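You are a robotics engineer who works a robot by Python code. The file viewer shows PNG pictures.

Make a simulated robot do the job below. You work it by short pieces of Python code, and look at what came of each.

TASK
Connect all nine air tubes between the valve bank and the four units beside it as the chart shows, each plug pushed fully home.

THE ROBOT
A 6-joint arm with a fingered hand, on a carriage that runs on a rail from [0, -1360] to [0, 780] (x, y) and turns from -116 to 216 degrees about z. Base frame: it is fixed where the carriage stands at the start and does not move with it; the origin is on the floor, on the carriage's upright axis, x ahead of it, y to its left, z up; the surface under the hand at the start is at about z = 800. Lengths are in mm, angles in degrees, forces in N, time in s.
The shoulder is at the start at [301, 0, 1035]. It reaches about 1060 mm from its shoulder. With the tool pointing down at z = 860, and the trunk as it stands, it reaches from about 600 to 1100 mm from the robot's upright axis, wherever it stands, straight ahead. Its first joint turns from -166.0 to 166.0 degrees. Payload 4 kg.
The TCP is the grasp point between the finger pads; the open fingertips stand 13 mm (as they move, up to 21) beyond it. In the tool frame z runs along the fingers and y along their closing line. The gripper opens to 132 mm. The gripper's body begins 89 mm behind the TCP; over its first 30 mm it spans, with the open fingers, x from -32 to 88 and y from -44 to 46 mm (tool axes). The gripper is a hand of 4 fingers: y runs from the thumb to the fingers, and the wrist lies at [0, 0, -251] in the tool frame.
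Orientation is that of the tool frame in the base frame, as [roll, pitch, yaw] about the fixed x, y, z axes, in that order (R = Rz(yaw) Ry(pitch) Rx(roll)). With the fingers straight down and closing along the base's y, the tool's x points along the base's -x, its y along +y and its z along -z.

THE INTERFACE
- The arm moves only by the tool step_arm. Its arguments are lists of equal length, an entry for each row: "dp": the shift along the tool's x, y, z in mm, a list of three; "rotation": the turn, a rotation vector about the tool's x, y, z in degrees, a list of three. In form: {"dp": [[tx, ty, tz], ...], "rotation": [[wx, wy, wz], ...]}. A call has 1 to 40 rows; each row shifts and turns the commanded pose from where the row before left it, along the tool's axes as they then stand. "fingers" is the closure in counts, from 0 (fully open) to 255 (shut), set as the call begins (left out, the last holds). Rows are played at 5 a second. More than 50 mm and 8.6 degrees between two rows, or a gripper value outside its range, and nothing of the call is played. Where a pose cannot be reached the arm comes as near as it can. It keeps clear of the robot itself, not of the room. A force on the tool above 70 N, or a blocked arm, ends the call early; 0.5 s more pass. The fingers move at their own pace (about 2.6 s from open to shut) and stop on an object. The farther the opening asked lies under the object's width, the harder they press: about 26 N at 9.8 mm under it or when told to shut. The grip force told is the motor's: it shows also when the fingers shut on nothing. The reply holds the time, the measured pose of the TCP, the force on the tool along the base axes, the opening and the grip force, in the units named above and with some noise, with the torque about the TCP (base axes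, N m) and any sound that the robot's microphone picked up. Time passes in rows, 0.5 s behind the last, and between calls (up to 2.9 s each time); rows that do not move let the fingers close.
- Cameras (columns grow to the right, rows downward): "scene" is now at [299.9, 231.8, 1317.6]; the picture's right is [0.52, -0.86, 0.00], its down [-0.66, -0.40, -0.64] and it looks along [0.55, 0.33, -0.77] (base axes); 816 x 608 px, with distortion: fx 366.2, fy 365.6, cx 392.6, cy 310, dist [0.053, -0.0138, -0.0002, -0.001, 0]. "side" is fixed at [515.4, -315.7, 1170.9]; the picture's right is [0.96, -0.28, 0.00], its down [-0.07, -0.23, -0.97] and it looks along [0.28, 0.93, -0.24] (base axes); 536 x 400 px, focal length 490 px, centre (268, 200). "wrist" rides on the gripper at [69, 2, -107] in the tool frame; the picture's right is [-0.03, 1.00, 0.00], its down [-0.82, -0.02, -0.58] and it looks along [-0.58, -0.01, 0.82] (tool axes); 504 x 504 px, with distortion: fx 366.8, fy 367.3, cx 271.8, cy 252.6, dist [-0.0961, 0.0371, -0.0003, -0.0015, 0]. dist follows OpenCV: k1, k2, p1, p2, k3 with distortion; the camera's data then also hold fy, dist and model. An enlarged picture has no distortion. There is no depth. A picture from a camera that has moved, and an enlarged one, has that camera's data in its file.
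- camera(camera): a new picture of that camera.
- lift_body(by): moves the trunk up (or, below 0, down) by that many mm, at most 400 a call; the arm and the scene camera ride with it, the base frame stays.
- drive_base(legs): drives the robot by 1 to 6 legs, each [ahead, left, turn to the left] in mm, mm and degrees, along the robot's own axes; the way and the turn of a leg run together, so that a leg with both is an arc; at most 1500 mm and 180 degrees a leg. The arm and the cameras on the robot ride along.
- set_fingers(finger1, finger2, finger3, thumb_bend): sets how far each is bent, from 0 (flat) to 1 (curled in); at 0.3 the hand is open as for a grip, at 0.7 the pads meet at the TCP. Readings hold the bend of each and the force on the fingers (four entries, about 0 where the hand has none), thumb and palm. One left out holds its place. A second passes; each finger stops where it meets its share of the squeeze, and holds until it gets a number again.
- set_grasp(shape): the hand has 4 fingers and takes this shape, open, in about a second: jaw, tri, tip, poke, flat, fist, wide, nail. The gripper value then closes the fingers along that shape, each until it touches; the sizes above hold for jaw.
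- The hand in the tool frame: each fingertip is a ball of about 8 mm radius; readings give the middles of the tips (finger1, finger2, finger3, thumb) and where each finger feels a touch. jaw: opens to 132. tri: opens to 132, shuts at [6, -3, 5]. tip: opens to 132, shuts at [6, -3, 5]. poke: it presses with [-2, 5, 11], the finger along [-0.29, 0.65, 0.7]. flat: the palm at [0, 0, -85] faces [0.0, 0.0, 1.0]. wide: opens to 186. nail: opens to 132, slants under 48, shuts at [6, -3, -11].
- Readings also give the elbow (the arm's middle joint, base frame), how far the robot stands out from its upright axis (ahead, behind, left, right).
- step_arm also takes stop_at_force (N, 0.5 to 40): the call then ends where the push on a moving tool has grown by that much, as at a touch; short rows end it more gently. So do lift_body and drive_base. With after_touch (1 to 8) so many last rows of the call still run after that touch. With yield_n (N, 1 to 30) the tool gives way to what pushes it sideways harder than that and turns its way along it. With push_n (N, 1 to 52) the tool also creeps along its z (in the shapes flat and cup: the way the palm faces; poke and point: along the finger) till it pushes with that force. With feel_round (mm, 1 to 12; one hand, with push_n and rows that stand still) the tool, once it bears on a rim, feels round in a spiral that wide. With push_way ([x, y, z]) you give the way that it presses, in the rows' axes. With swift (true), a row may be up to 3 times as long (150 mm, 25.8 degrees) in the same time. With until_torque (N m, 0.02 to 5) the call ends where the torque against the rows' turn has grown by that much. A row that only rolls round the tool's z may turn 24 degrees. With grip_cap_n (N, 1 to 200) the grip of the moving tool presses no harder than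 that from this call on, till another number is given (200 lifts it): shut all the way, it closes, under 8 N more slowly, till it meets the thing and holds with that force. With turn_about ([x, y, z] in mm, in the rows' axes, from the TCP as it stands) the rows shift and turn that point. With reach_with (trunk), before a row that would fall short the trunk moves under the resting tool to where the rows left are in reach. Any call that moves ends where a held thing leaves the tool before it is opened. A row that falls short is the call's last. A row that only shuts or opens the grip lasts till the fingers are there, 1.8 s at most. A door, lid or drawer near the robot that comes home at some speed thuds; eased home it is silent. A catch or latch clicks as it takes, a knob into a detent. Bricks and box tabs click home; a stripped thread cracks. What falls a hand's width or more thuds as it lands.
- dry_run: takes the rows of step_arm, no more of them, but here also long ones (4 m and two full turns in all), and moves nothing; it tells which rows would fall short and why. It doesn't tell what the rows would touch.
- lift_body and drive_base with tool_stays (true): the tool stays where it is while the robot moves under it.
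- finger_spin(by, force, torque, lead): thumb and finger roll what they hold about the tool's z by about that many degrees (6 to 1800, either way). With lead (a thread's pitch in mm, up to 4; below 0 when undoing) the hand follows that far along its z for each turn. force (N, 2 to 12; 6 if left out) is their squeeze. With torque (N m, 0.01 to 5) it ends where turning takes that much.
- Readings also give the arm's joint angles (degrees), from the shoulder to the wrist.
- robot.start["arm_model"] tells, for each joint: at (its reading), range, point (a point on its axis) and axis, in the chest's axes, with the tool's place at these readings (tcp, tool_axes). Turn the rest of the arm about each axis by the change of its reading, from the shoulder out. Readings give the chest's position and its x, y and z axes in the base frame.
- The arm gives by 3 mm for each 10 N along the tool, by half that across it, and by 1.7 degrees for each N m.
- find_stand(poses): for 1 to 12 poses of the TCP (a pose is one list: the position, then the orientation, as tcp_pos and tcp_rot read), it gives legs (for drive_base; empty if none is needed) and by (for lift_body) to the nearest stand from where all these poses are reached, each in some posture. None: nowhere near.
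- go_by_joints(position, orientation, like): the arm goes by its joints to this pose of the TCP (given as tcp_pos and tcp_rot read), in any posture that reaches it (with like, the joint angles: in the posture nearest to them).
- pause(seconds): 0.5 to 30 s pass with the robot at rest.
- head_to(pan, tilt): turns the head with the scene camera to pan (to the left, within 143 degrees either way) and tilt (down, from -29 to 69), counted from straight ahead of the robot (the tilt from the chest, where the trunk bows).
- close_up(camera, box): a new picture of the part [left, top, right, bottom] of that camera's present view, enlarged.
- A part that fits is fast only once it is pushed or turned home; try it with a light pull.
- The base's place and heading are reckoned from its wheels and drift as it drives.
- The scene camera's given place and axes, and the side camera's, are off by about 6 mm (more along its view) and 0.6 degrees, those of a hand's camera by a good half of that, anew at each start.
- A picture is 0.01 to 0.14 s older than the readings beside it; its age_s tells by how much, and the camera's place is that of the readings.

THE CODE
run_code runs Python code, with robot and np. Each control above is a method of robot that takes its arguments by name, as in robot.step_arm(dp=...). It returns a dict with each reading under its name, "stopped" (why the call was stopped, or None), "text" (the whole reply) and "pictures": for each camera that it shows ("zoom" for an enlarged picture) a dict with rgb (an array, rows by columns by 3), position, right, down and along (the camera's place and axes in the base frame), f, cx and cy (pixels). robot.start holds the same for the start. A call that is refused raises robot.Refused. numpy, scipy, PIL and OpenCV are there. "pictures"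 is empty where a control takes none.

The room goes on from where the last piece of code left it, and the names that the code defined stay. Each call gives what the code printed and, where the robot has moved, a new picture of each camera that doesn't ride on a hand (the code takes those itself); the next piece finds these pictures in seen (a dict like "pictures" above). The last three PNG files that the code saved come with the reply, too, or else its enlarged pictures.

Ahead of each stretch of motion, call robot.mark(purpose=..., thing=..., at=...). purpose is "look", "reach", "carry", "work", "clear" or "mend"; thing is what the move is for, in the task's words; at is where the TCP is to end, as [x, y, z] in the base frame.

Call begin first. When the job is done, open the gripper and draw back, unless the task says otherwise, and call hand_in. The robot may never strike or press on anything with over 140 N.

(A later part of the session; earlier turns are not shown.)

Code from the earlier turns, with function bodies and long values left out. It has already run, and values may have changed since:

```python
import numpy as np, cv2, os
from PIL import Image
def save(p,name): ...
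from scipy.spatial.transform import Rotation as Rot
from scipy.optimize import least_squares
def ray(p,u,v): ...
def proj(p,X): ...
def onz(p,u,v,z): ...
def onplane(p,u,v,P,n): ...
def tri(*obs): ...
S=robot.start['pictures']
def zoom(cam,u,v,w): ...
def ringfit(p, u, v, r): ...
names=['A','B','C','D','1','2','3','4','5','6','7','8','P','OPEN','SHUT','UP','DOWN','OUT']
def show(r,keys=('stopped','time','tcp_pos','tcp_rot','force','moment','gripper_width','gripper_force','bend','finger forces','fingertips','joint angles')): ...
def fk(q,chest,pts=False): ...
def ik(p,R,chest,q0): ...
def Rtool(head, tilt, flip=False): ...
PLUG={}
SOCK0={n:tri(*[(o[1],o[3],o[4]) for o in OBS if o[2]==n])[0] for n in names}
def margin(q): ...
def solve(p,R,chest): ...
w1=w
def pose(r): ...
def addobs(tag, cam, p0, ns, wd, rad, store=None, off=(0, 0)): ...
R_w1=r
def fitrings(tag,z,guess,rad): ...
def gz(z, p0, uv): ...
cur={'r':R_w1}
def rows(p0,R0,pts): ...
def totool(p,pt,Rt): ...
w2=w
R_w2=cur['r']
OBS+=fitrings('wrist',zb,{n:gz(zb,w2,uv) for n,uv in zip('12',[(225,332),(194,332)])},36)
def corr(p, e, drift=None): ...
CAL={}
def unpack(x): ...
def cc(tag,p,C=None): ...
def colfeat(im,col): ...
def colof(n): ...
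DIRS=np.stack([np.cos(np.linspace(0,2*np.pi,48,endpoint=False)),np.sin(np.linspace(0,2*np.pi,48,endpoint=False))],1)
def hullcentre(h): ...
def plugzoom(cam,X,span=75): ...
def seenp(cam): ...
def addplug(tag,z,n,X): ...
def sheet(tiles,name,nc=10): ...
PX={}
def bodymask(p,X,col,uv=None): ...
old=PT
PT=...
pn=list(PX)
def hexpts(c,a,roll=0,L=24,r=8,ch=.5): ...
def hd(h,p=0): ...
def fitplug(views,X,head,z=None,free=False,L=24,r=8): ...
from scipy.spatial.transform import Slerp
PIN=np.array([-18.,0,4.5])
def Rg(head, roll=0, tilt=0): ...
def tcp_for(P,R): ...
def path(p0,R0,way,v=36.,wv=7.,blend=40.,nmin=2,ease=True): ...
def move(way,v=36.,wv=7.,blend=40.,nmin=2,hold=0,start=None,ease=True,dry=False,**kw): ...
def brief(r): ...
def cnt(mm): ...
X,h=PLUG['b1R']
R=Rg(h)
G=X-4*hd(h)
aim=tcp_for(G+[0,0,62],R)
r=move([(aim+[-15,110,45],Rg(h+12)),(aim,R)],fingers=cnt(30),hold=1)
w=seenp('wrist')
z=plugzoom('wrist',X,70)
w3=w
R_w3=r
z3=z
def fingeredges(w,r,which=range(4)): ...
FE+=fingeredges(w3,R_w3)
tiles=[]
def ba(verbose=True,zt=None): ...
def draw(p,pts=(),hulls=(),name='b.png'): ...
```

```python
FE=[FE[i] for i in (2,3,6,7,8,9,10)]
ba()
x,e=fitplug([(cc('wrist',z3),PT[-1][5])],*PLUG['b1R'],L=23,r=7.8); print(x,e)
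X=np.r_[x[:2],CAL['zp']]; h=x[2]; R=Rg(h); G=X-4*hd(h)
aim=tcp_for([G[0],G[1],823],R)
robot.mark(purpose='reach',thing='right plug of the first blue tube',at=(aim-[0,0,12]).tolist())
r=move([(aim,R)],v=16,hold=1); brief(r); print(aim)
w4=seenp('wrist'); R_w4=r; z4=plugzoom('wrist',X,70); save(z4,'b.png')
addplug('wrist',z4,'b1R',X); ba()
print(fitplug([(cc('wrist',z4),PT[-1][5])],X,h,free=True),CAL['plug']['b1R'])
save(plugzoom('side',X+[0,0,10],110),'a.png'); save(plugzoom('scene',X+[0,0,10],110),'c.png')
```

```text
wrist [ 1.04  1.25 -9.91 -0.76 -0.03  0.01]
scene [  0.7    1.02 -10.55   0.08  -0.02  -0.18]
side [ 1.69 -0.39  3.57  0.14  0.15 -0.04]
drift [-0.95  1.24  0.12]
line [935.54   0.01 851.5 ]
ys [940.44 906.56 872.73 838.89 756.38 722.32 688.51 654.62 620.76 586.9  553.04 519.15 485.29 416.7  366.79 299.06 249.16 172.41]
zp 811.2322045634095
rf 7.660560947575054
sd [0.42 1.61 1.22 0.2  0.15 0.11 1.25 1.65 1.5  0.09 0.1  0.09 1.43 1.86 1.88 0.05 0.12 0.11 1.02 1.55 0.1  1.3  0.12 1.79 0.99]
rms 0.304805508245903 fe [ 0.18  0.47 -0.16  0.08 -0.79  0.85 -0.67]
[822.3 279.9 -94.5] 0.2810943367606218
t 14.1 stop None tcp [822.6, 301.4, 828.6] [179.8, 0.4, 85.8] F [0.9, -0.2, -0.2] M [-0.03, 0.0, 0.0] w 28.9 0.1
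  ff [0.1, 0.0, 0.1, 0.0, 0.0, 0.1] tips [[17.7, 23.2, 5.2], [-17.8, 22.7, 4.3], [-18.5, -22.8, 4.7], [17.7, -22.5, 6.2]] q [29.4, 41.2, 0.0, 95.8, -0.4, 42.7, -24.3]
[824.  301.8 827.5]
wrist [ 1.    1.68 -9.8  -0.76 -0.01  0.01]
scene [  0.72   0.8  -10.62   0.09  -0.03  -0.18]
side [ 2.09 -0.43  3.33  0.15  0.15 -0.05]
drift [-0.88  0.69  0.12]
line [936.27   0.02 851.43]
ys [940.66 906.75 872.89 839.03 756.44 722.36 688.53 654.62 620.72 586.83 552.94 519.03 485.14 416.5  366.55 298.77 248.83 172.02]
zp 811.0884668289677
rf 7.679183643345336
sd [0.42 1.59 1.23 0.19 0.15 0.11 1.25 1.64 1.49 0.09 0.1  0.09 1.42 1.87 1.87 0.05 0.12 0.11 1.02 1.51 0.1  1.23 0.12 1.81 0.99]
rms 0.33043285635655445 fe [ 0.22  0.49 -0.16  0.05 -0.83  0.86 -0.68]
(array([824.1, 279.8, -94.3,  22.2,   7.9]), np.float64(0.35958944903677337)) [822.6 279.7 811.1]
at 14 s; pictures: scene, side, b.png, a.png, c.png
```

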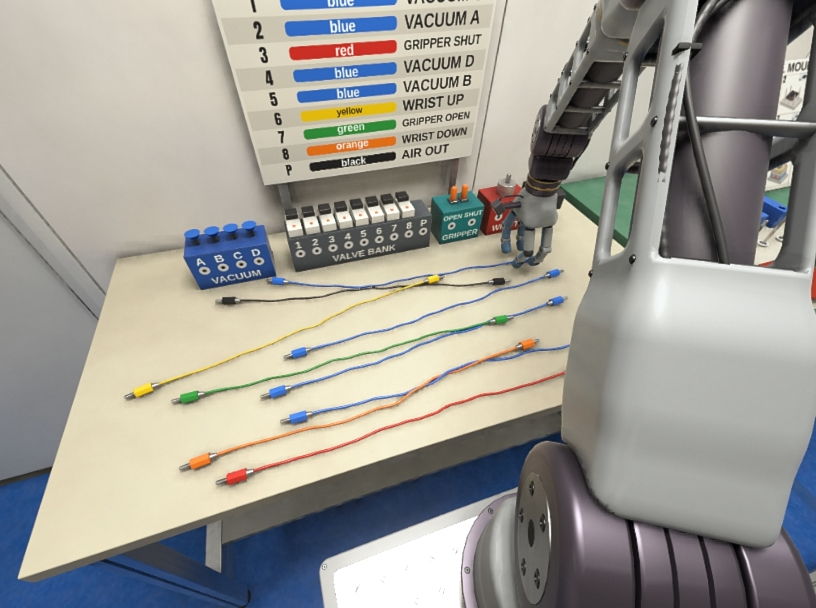

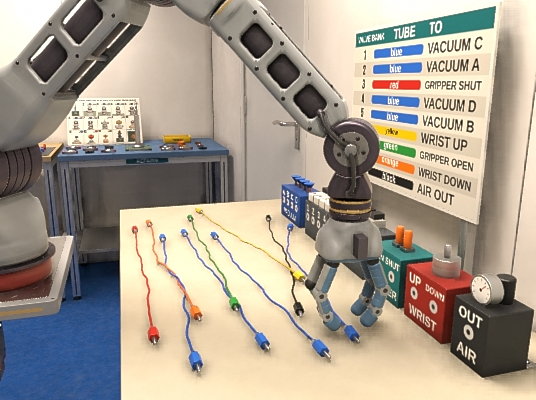

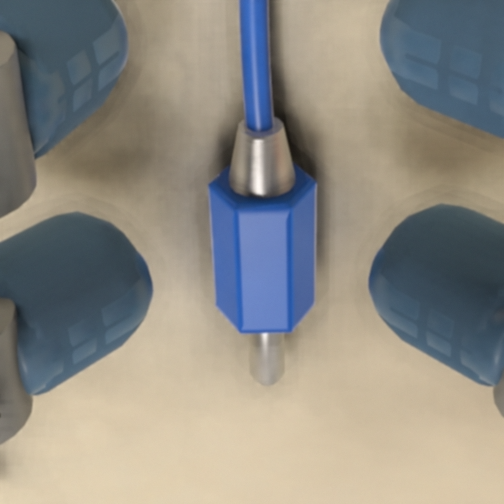

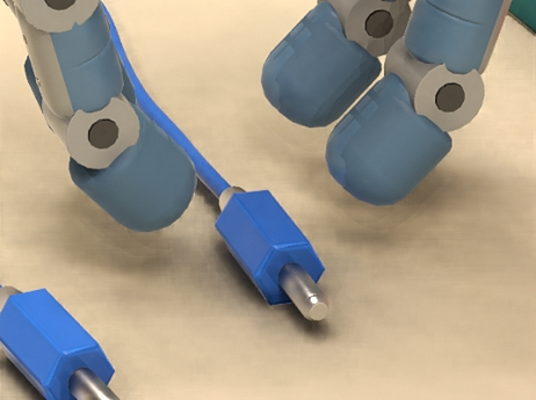

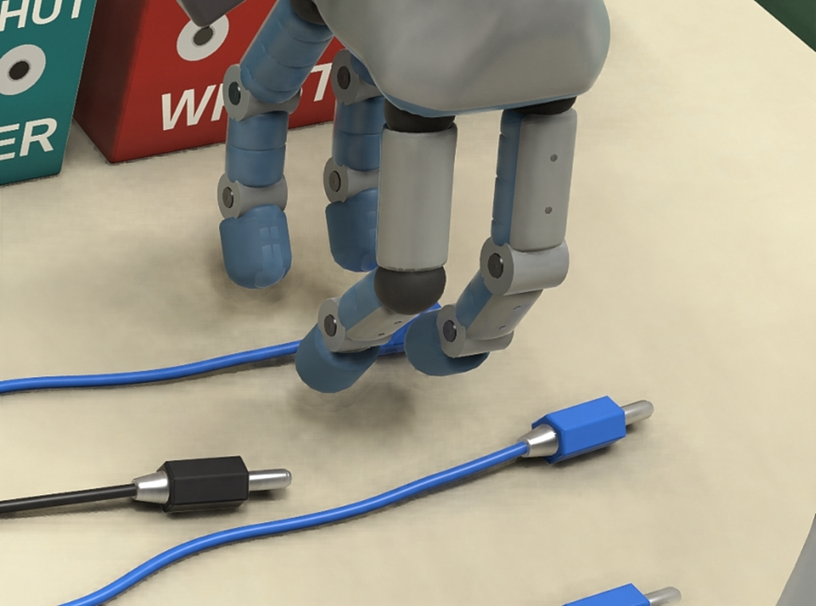

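```python
p0,R0=pose(cur['r'])
dp=[[0,0,2.0]]*11; ro=[[0,0,0]]*11
Rn=Rg(h,0,-2); rv=np.degrees(Rot.from_matrix(R0.T@Rn).as_rotvec()); print(rv)
ro=[(rv/2).tolist()]*2+[[0,0,0]]*9
dp=[[0.05,0,2.0]]*11
r=robot.step_arm(dp=dp,rotation=ro,stop_at_force=2.5); cur['r']=r; brief(r)
w5=seenp('wrist'); R_w5=r; z5=plugzoom('wrist',X,70); save(z5,'b.png')
save(plugzoom('side',X+[0,0,5],80),'a.png')
pt,Rt=pose(r); print(np.array(r['fingertips'])@Rt.T+pt)
```

```text
[0.2 2.4 0.3]
t 16.3 stop stopped in row 8: the force on the tool changed by as much as was asked; the commanded pose now lies on the row's line, as far along as the tool got tcp [823.8, 302.5, 813.7] [-180.0, -1.9, 85.2] F [-0.6, 0.3, 0.9] M [-0.03, 0.01, 0.01] w 29.0 0.0
  ff [0.0, 0.3, 0.3, 0.0, 0.0, 0.0] tips [[17.7, 23.2, 5.2], [-17.8, 22.7, 4.3], [-18.5, -22.8, 4.7], [17.7, -22.5, 6.2]] q [30.2, 43.0, 0.0, 94.8, 2.7, 43.2, -26.9]
   touch : [None, [-22.7, 22.1, 14.7], [-23.4, -22.2, 15.2], None]
   stopped in row 8 : the force on the tool changed by as much as was asked; the commanded pose now lies on the row's line, as far along as the tool got
[[848.4 318.4 809.1]
 [844.9 283.  808.8]
 [799.5 286.1 808.4]
 [802.9 322.2 808.1]]
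at 16 s; pictures: scene, side, b.png, a.png
```

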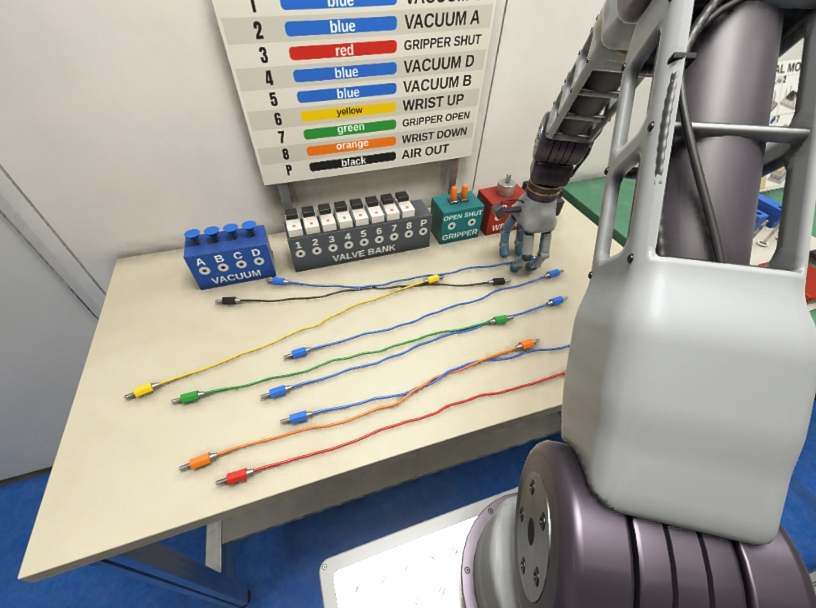

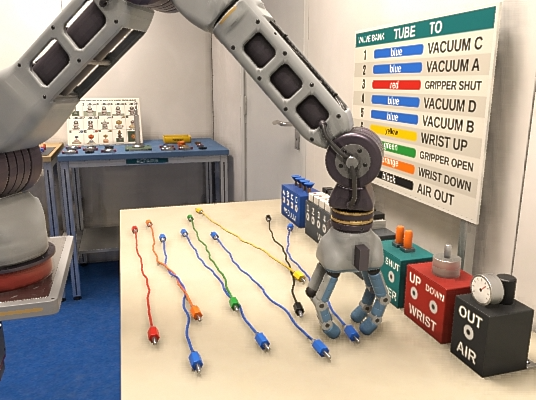

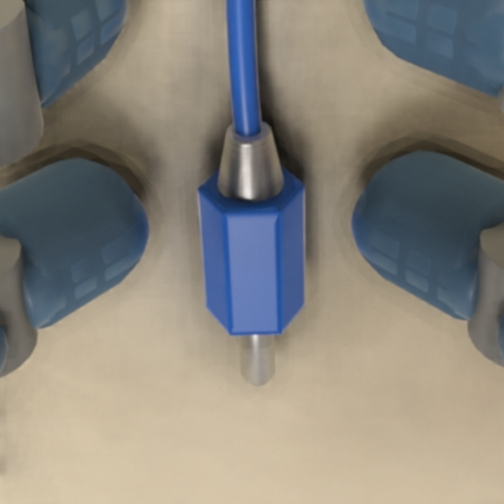

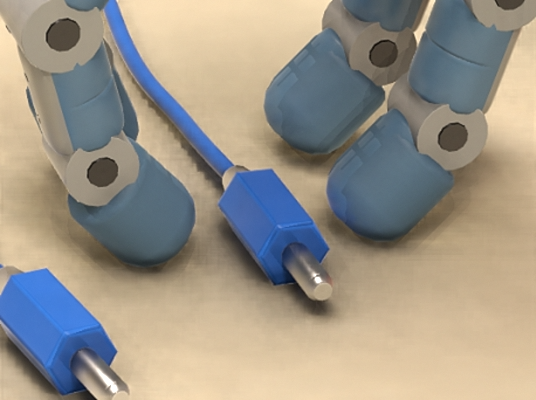

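```python
addplug('wrist',z5,'b1R',X); ba(zt=806.3)
for zz,o in ((z3,PT[-3]),(z4,PT[-2]),(z5,PT[-1])): print(fitplug([(cc('wrist',zz),o[5])],X,h,free=True))
robot.mark(purpose='reach',thing='right plug of the first blue tube',at=cur['r']['tcp_pos'])
r=robot.step_arm(dp=[[0,0,-0.4]]+[[0,0,0]]*3,rotation=[[0,0,0]]*4,fingers=cnt(5)); cur['r']=r; brief(r)
w6=seenp('wrist'); save(w6,'c.png'); z6=plugzoom('wrist',X,70); save(z6,'b.png')
save(plugzoom('side',X+[0,0,5],80),'a.png')
```

```text
wrist [ 1.11  0.05 -7.03 -0.65  0.02 -0.03]
scene [ 0.57  3.51 -8.7   0.06 -0.02 -0.2 ]
side [ 2.48  3.37  3.23  0.14  0.08 -0.05]
drift [-0.3   0.3   0.08]
line [936.6    0.04 846.98]
ys [941.35 907.37 873.45 839.52 756.77 722.63 688.74 654.76 620.81 586.86 552.9  518.93 484.97 416.19 366.15 298.24 248.2  171.23]
zp 806.6048611073383
rf 8.20718660328049
sd [0.46 1.43 0.94 0.18 0.15 0.11 1.25 1.32 1.48 0.09 0.1  0.09 1.39 1.29 1.88 0.05 0.12 0.11 1.02 1.43 0.1  1.09 0.12 0.74 0.98]
rms 0.39373793622284475 fe [ 1.52  1.38 -0.07 -0.95 -1.99  0.74 -0.73  0.61]
(array([822.4, 278.7, -94.4,  22.8,   7.8]), np.float64(0.23912809944708688))
(array([824.2, 279. , -94.3,  22.4,   7.9]), np.float64(0.3617440435333308))
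(array([822.7, 279.2, -94.6,  22.4,   7.9]), np.float64(0.31112819295595623))
t 18.2 stop None tcp [823.1, 302.8, 817.1] [-180.0, -1.9, 85.2] F [-0.3, 0.5, 4.0] M [-0.09, 0.01, -0.02] w 6.3 0.0
  ff [0.0, 2.6, 2.7, 0.0, 0.0, 0.0] tips [[18.2, 6.7, 3.1], [-17.4, 9.1, 4.6], [-17.7, -8.5, 4.6], [18.2, -7.2, 4.1]] q [30.2, 42.8, 0.0, 94.8, 2.6, 43.2, -26.8]
   mean force : [-0.28, 0.66, 2.95]
   touch : [None, [-17.9, 5.7, 6.3], [-18.3, -5.9, 6.3], None]
at 18 s; pictures: scene, side, c.png, b.png, a.png
```

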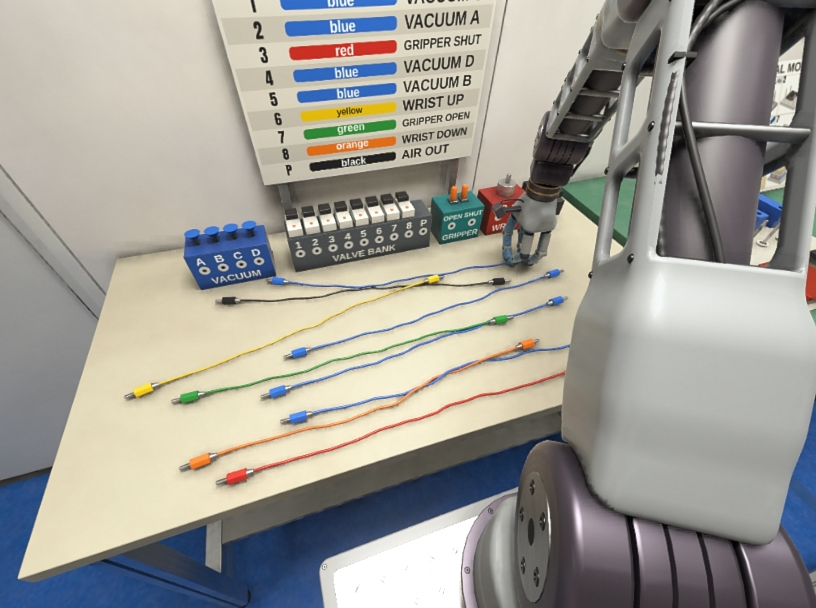

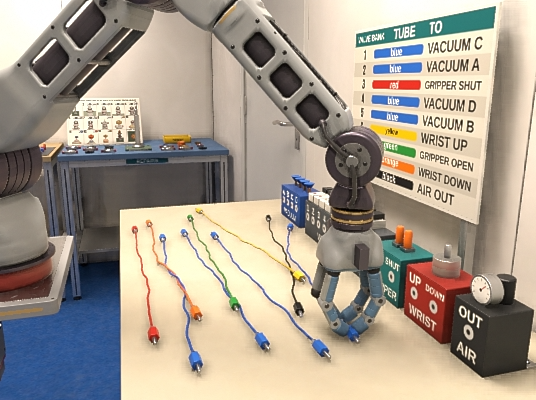

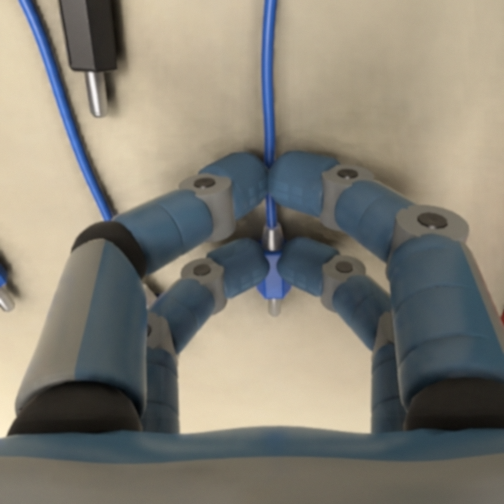

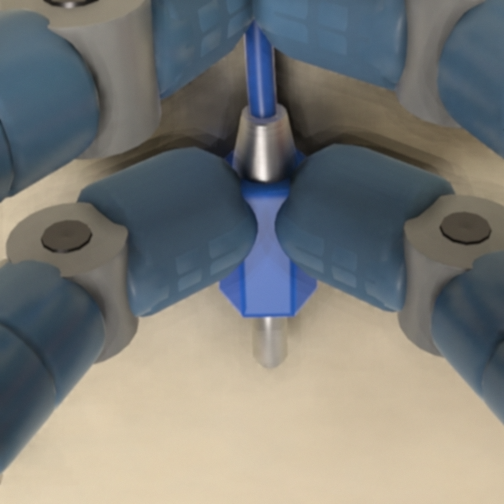

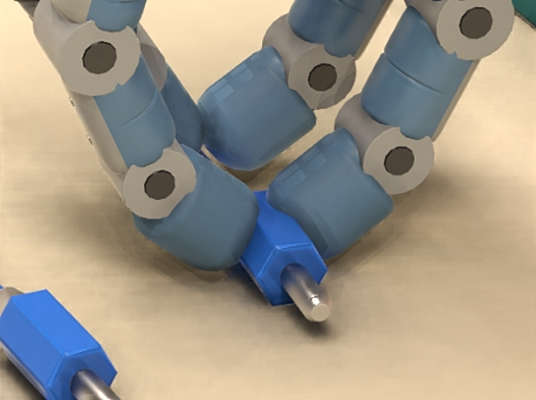

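```python
print(cur['r']['text'])
print(R_w5['bend'],R_w3['bend'],R_w2['bend'])
save(plugzoom('scene',X+[0,0,5],70),'a.png'); save(zoom('wrist',272,230,200),'b.png')
```

```text
time: 18.2
tcp_pos: [823.1, 302.8, 817.1]
tcp_rot: [-180.0, -1.9, 85.2]
force: [-0.3, 0.5, 4.0]
mean force: [-0.28, 0.66, 2.95]
moment: [-0.09, 0.01, -0.02]
gripper_width: 6.3
gripper_force: 0.0
shape: tip
bend: [0.71, 0.7, 0.7, 0.69]
finger forces: [0.0, 2.6, 2.7, 0.0, 0.0, 0.0]
fingertips: [[18.2, 6.7, 3.1], [-17.4, 9.1, 4.6], [-17.7, -8.5, 4.6], [18.2, -7.2, 4.1]]
touch: [-, [-17.9, 5.7, 6.3], [-18.3, -5.9, 6.3], -]
joint angles: [30.2, 42.8, 0.0, 94.8, 2.6, 43.2, -26.8]
elbow: [577.1, 436.0, 1321.9]
joints allow a turn about the tool's z of: [200.0, -140.0]
trunk travel left (down, up): [-350.0, 278.0]
robot x, y, heading: [-1.8, 585.2, 0.5]
stands out: [883.0, 300.0, 424.0, 2178.0]
chest position: [301.0, 590.4, 1035.6]
chest axes: [[1.0, 0.0095, 0.0001], [-0.0095, 1.0, 0.0], [-0.0001, 0.0, 1.0]]
head pan, tilt: [-18.1, 47.0]
[0.61, 0.61, 0.61, 0.61] [0.61, 0.61, 0.61, 0.61] [0.61, 0.61, 0.61, 0.59]
at 18 s; pictures: a.png, b.png
```

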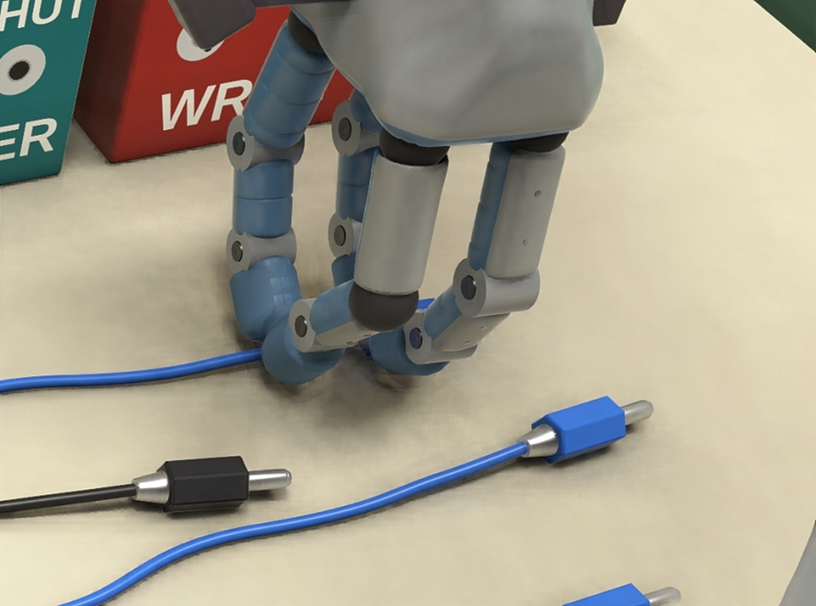

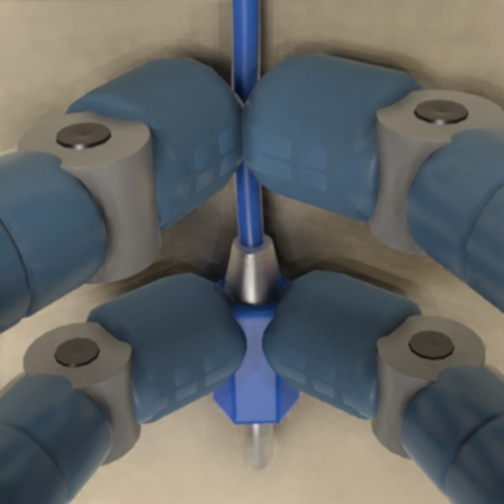

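```python
zs_=plugzoom('side',X+[0,0,5],80); save(zs_,'a.png')
pt,Rt=pose(cur['r']); q=totool(cc('side',zs_),pt,Rt); qw=totool(cc('wrist',z6),pt,Rt)
ex=np.array([1.,0,0])
print('caps side',onplane(q,159,185,[-29,0,0],ex),onplane(q,399,161,[-29,0,0],ex),'pip',onplane(q,97,57,[-29,0,0],ex),onplane(q,476,22,[-29,0,0],ex))
print('caps wrist',onplane(qw,67,237,[-7,0,0],ex),onplane(qw,466,228,[-7,0,0],ex))
print('pin tip',tri((q,318,307),(qw,270,358)))
print('front top corners',tri((q,279,251),(qw,244,316)),tri((q,308,244),(qw,295,315)))
print('tips in side',proj(q,cur['r']['fingertips']))
def circ(q,c,r):
    d=np.array(c)-q['position']; d/=np.linalg.norm(d); a=np.cross(d,[1,0,0]); a/=np.linalg.norm(a); b=np.cross(d,a); t=np.linspace(0,6.28,40)
    return proj(q,np.array(c)+r*(np.outer(np.cos(t),a)+np.outer(np.sin(t),b)))
draw(zs_,pts=proj(q,[[-17.9,5.7,6.3],[-18.3,-5.9,6.3]]),hulls=[circ(q,c,8) for c in cur['r']['fingertips']],name='a.png')
draw(z6,pts=proj(qw,[[-17.9,5.7,6.3],[-18.3,-5.9,6.3]]),hulls=[circ(qw,c,8) for c in cur['r']['fingertips']],name='b.png');
```

```text
caps side [-29.  -25.5  -9.9] [-29.   27.   -9.8] pip [-29.  -40.1 -40.3] [-29.   41.9 -40.2]
caps wrist [ -7.  -21.6 -11.3] [ -7.   28.6 -11. ]
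pin tip (array([-49.4,   2.8,   9.2]), [0.6, 0.6])
front top corners (array([-35.4,  -0.7,   4.3]), [0.3, 0.3]) (array([-34.6,   6.5,   3.8]), [0.9, 0.9])
tips in side [[224.  115.9]
 [293.3 202.7]
 [214.8 211.6]
 [163.9 125.8]]
at 18 s; pictures: a.png, b.png
```

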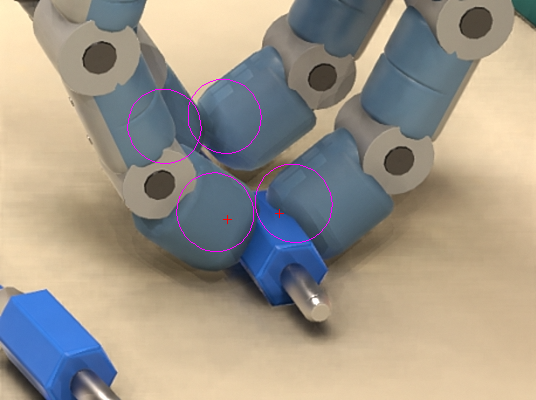

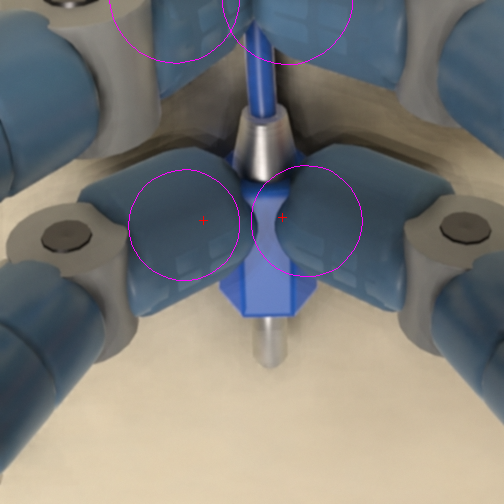

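```python
print(totool(z6,pt,Rt)['position'],totool(z5,*pose(R_w5))['position'],totool(z4,*pose(R_w4))['position'])
r=robot.step_arm(dp=[[0,0,0]]*3,rotation=[[0,0,0]]*3,fingers=255); cur['r']=r; brief(r); print(r['bend'])
z7=zoom('wrist',272,250,140); save(z7,'b.png'); print(totool(z7,*pose(r))['position'])
save(plugzoom('side',X+[0,0,5],80),'a.png')
```

```text
[  68.9    3.6 -106.5] [  68.6    1.  -108.6] [  69.9    3.3 -106.9]
t 19.3 stop None tcp [823.1, 301.9, 816.0] [-180.0, -1.9, 85.2] F [-0.8, -0.4, 1.7] M [-0.03, 0.01, -0.03] w 0.3 5.4
  ff [0.1, 4.6, 4.5, 0.1, 0.0, 0.0] tips [[17.7, 6.2, 6.3], [-18.3, 11.0, 5.5], [-17.9, -11.3, 4.9], [18.0, -3.8, 5.3]] q [30.2, 42.9, 0.0, 94.8, 2.7, 43.2, -26.9]
   mean force : [-0.1, -0.1, 2.24]
   touch : [None, [-17.8, 6.3, 7.1], [-19.1, -6.6, 8.0], None]
[0.7, 0.68, 0.68, 0.7]
[  69.7    2.1 -107.4]
at 20 s; pictures: scene, side, b.png, a.png
```

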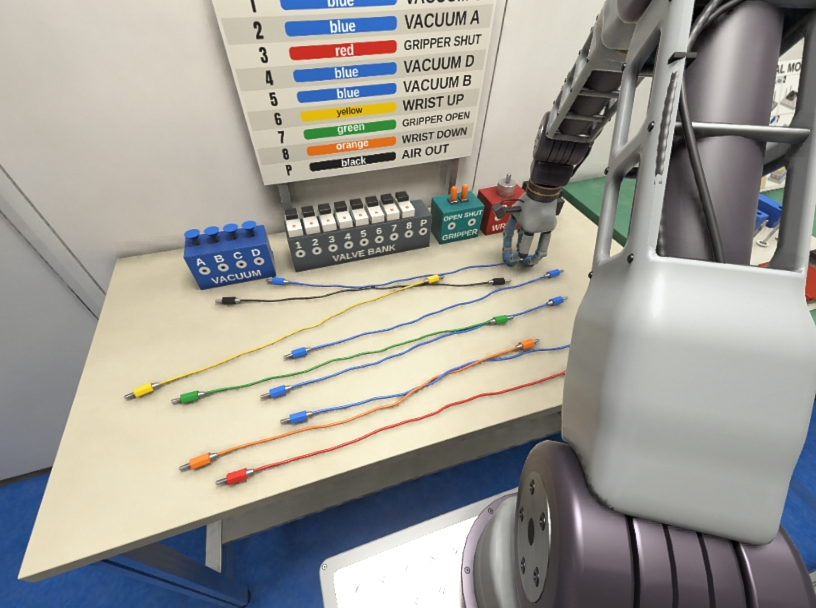

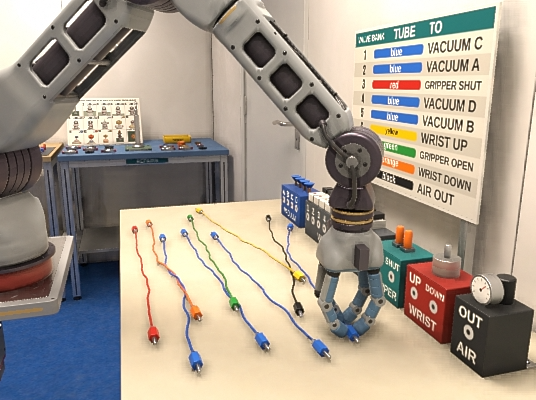

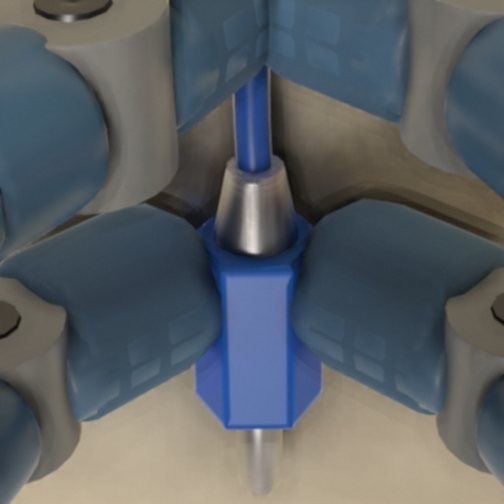

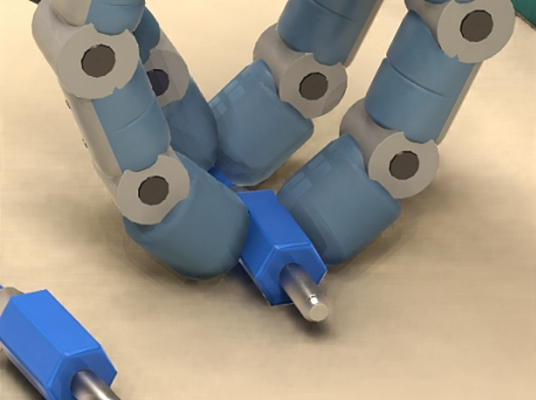

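```python
for i in range(3): print(np.round(seenp('wrist')['position'],2))
r=robot.set_fingers(finger2=0.85,finger3=0.85); cur['r']=r; brief(r); print(r['bend'])
z8=zoom('wrist',272,250,140); save(z8,'b.png'); print(z8['position'],totool(z8,*pose(r))['position'])
save(plugzoom('side',X+[0,0,5],80),'a.png')
```

```text
[830.7 367.7 925.8]
[830.7 367.7 925.8]
[830.7 367.7 925.8]
t 24.1 stop None tcp [823.1, 302.0, 816.1] [-180.0, -1.9, 85.2] F [0.5, 0.2, 2.2] M [-0.02, -0.03, 0.0] w 0.3 8.0
  ff [0.0, 7.3, 7.3, 0.0, 0.0, 0.0] tips [[17.7, 6.2, 6.3], [-17.2, 10.7, 5.1], [-19.4, -10.0, 5.7], [17.7, -3.2, 6.2]] q [30.2, 42.9, 0.0, 94.8, 2.7, 43.2, -26.9]
   mean force : [0.07, -0.02, 2.16]
   touch : [None, [-18.1, 6.9, 7.1], [-18.7, -6.9, 7.7], None]
[0.7, 0.69, 0.69, 0.7]
[830.7 367.7 925.8] [  69.7    2.1 -107.4]
at 25 s; pictures: scene, side, b.png, a.png
```

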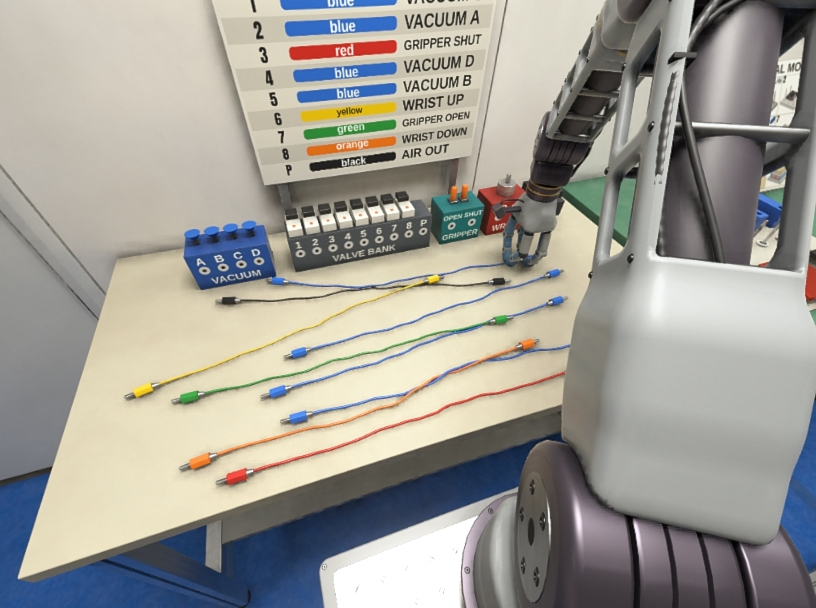

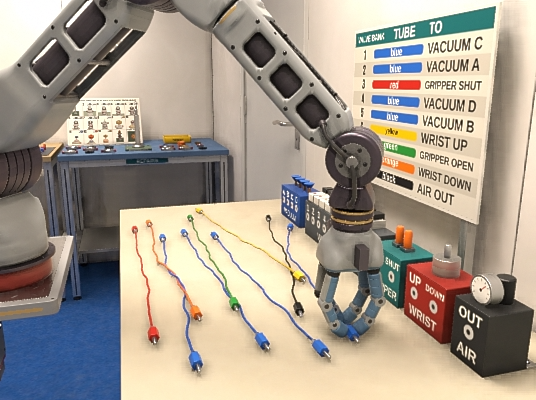

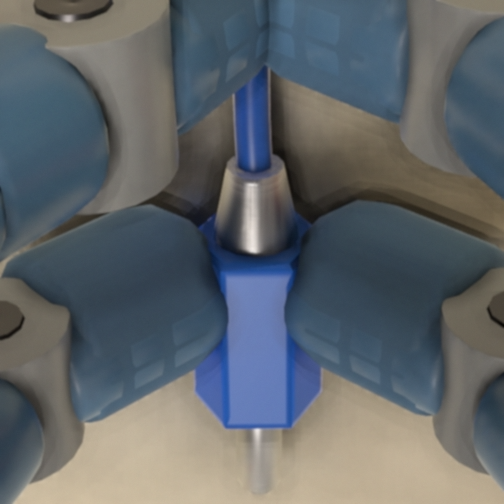

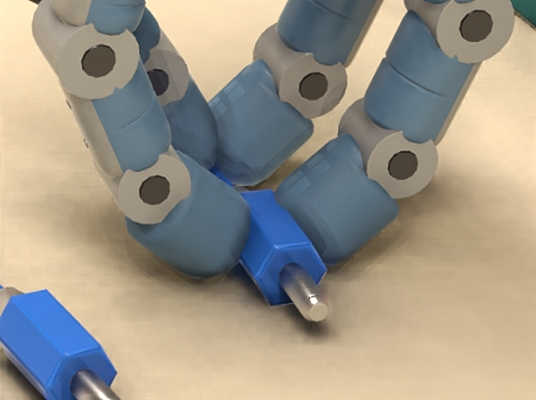

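```python
robot.mark(purpose='carry',thing='right plug of the first blue tube to valve port 5',at=[823,302,860])
p0,R0=pose(cur['r'])
r=move([(p0+[0,0,44],R0)],v=10,hold=1); brief(r)
z9=zoom('wrist',272,250,140); save(z9,'b.png'); print(z9['position'],totool(z9,*pose(r))['position'])
save(plugzoom('side',X+[0,0,44],80),'a.png')
```

```text
t 26.4 stop None tcp [824.3, 302.2, 857.6] [180.0, -2.2, 85.2] F [0.2, 0.0, 0.2] M [-0.02, 0.0, 0.01] w 0.3 5.5
  ff [0.1, 5.7, 5.6, 0.0, 0.0, 0.0] tips [[17.7, 6.2, 6.3], [-17.5, 8.8, 4.4], [-18.0, -9.3, 4.8], [17.7, -3.2, 6.2]] q [30.2, 39.3, 0.0, 93.8, 2.5, 47.8, -26.6]
   touch : [None, [-17.6, 5.7, 6.2], [-18.2, -5.9, 6.3], None]
[830.7 367.2 967.5] [  69.5    0.9 -107.3]
at 26 s; pictures: scene, side, b.png, a.png
```

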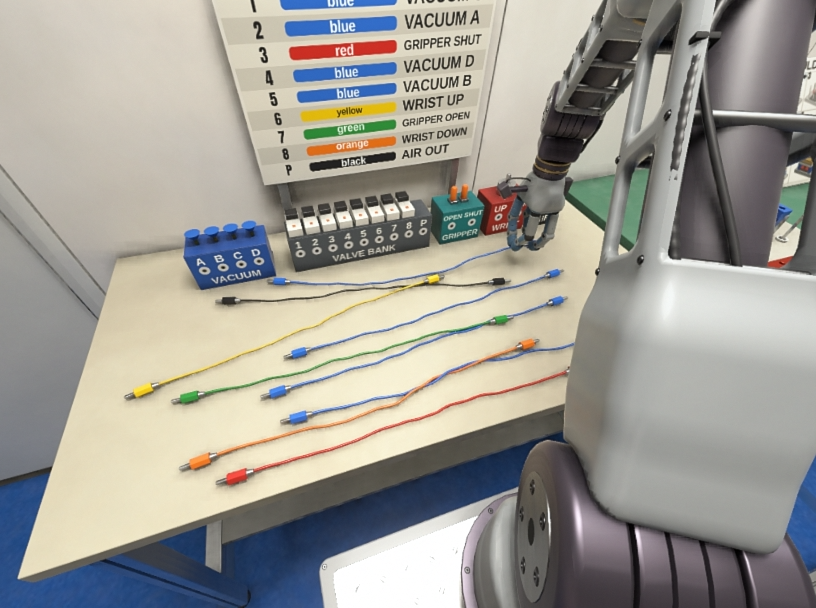

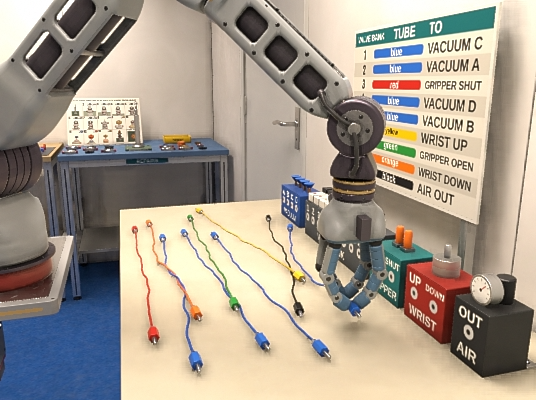

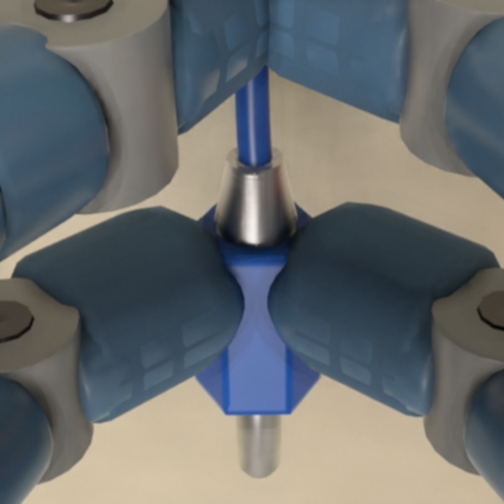

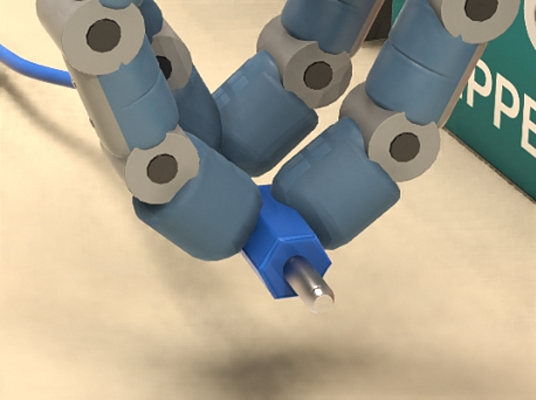

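```python
r=robot.pause(seconds=1.5); cur['r']=r; brief(r)
z10=zoom('wrist',272,250,140); save(z10,'b.png')
zs_=plugzoom('side',X+[0,0,44],80); save(zs_,'a.png')
a=np.asarray(z9['rgb']).astype(np.float32).mean(2); b=np.asarray(z10['rgb']).astype(np.float32).mean(2)
print(cv2.phaseCorrelate(a[390:490,215:300].copy(),b[390:490,215:300].copy()))
```

```text
t 27.9 stop None tcp [824.3, 302.2, 857.5] [180.0, -2.2, 85.2] F [0.2, 0.2, 0.0] M [-0.01, 0.0, -0.04] w 0.3 6.1
  ff [0.0, 5.9, 5.6, 0.1, 0.0, 0.1] tips [[17.6, 4.7, 5.8], [-17.5, 8.8, 4.4], [-18.0, -9.3, 4.8], [17.3, -3.2, 5.4]] q [30.2, 39.3, 0.0, 93.8, 2.5, 47.8, -26.6]
   mean force : [-0.07, 0.1, -0.05]
   touch : [None, [-17.9, 5.7, 7.0], [-18.5, -4.6, 6.5], None]
((0.1412141718497253, -0.2904881735327862), 0.8778202877044677)
at 28 s; pictures: scene, side, b.png, a.png
```

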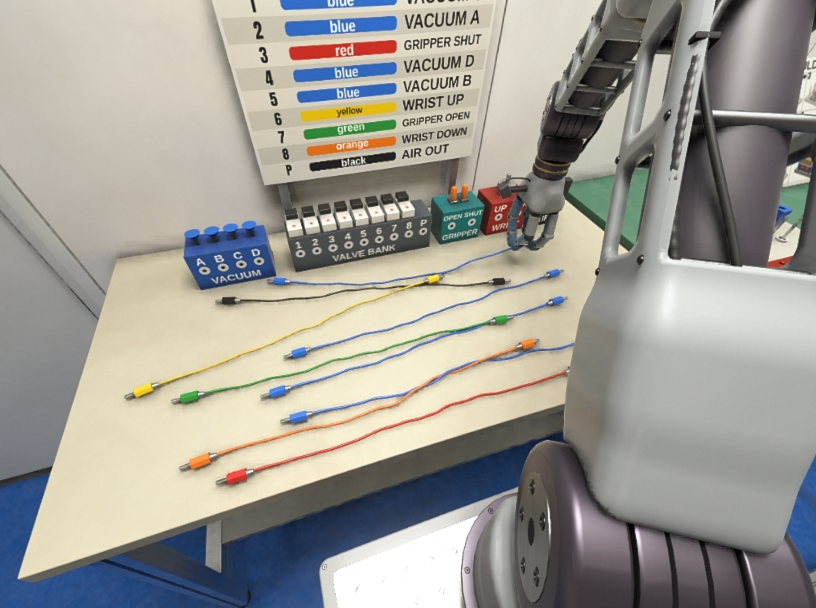

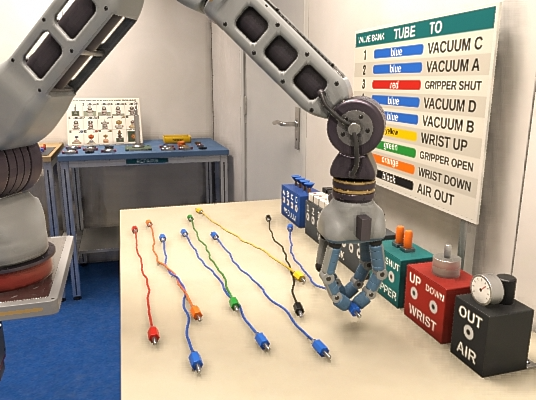

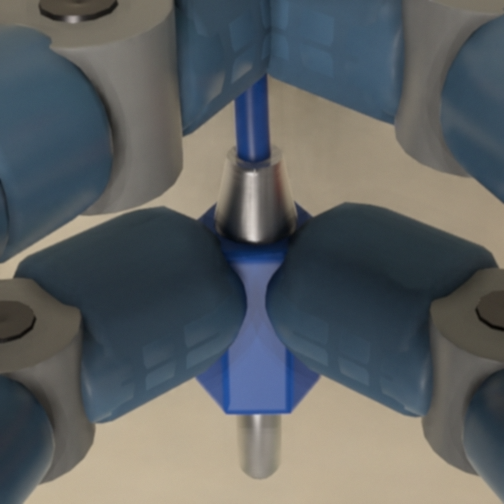

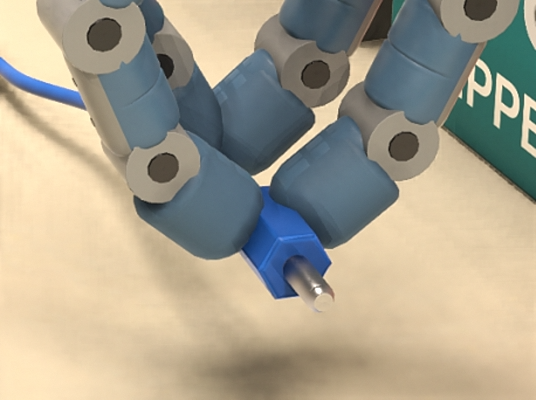

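```python
print({n:CAL['plug'][n] for n in ('b1L','blackL','yellowR','blackR')})
p0,R0=pose(cur['r'])
robot.mark(purpose='carry',thing='first blue tube, drawn clear of the vacuum unit',at=[720,290,985])
r=move([(p0+[-35,0,75],Rg(-97,0,-2)),(np.array([720,290,985.]),Rg(-100,0,-2))],v=20,hold=1); brief(r)
save(zoom('wrist',272,250,140),'b.png'); save(zoom('scene',330,280,260),'a.png')
```

```text
{'b1L': array([911.2, 812.9, 806.6]), 'blackL': array([880.7, 910. , 806.6]), 'yellowR': array([822.3, 503.3, 806.6]), 'blackR': array([773.9, 375.7, 806.6])}
t 30.6 stop None tcp [720.2, 288.7, 985.7] [-179.9, -2.1, 80.1] F [1.1, -0.6, -0.1] M [-0.05, 0.01, 0.01] w 0.3 5.8
  ff [0.0, 5.9, 5.7, 0.1, 0.0, 0.0] tips [[17.6, 4.7, 5.8], [-17.5, 8.8, 4.4], [-18.0, -9.3, 4.8], [17.3, -3.2, 5.4]] q [37.0, 20.7, 0.0, 103.8, 2.2, 56.6, -27.7]
   touch : [None, [-18.5, 6.4, 7.1], [-19.3, -5.3, 6.2], None]
at 31 s; pictures: scene, side, b.png, a.png
```

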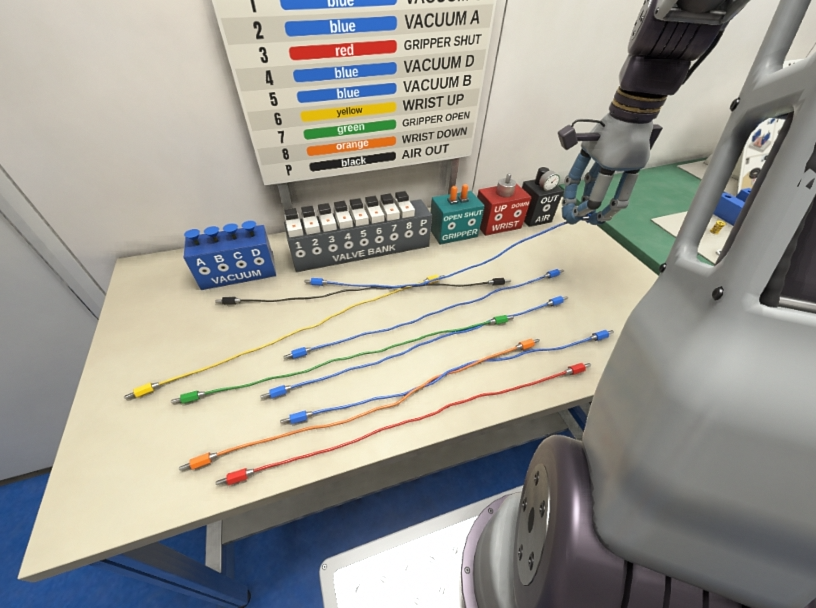

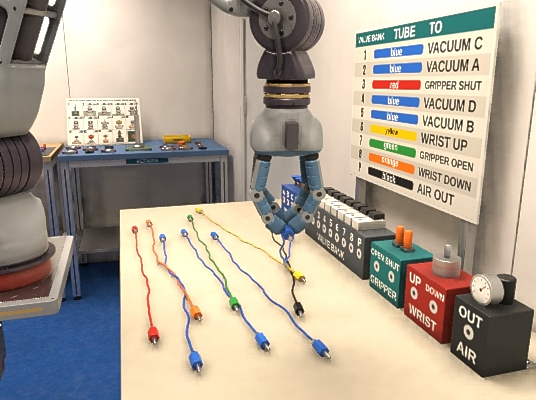

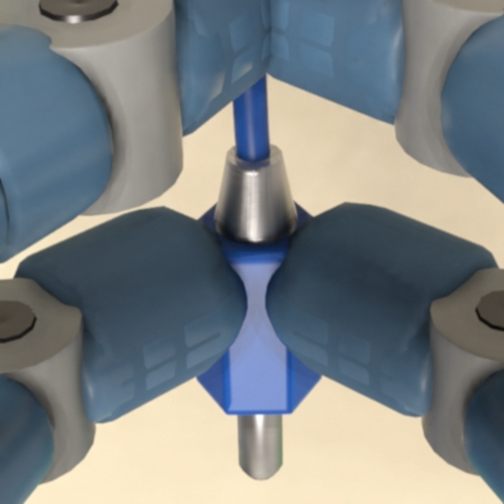

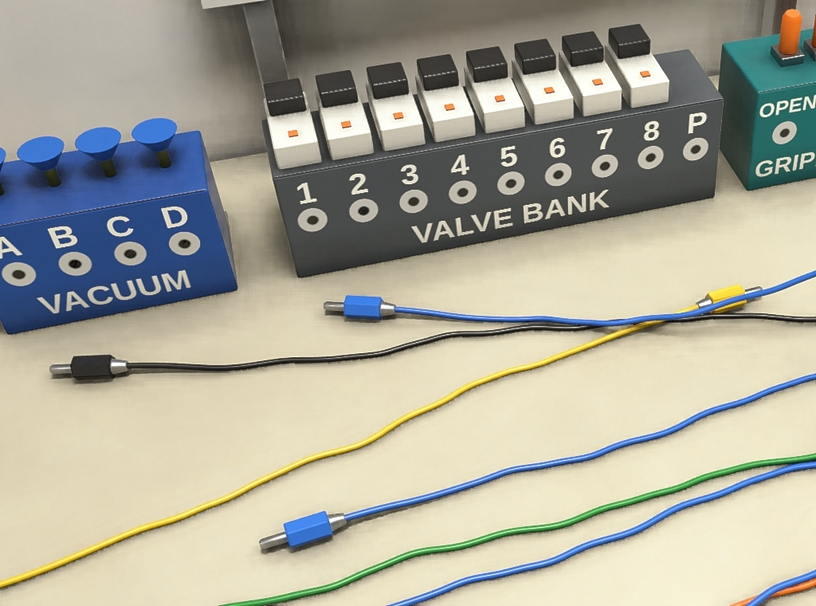

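```python
sc_=cc('scene',seen['scene'])
def findplug(n,uv,head,cam='scene',span=75,name=None):
    p=cc(cam,seenp(cam)); X=onz(p,*uv,CAL['zp']) if len(uv)==2 else np.array(uv,float)
    z=plugzoom(cam,X,span); q=cc(cam,z); h=bodymask(q,X,colof(n))
    x,e=fitplug([(q,h)],X,head,L=22.6,r=7.85); X=np.r_[x[:2],CAL['zp']]
    print(n,X,'head',round(x[2],1),'err',round(e,2))
    im=draw(z,pts=proj(q,[X+25.5*hd(x[2]),X-20.5*hd(x[2])]),hulls=[h],name=name)
    return X,x[2],im
X1,h1,_=findplug('b1L',(315,282),75,name='c.png')
pt,Rt=pose(cur['r'])
zs_=plugzoom('side',pt+Rt@[-30,0,10],70); save(zs_,'a.png'); zw=zoom('wrist',272,280,84); save(zw,'b.png')
```

```text
b1L [886.5 737.1 806.6] head 68.8 err 0.29
at 31 s; pictures: c.png, a.png, b.png
```

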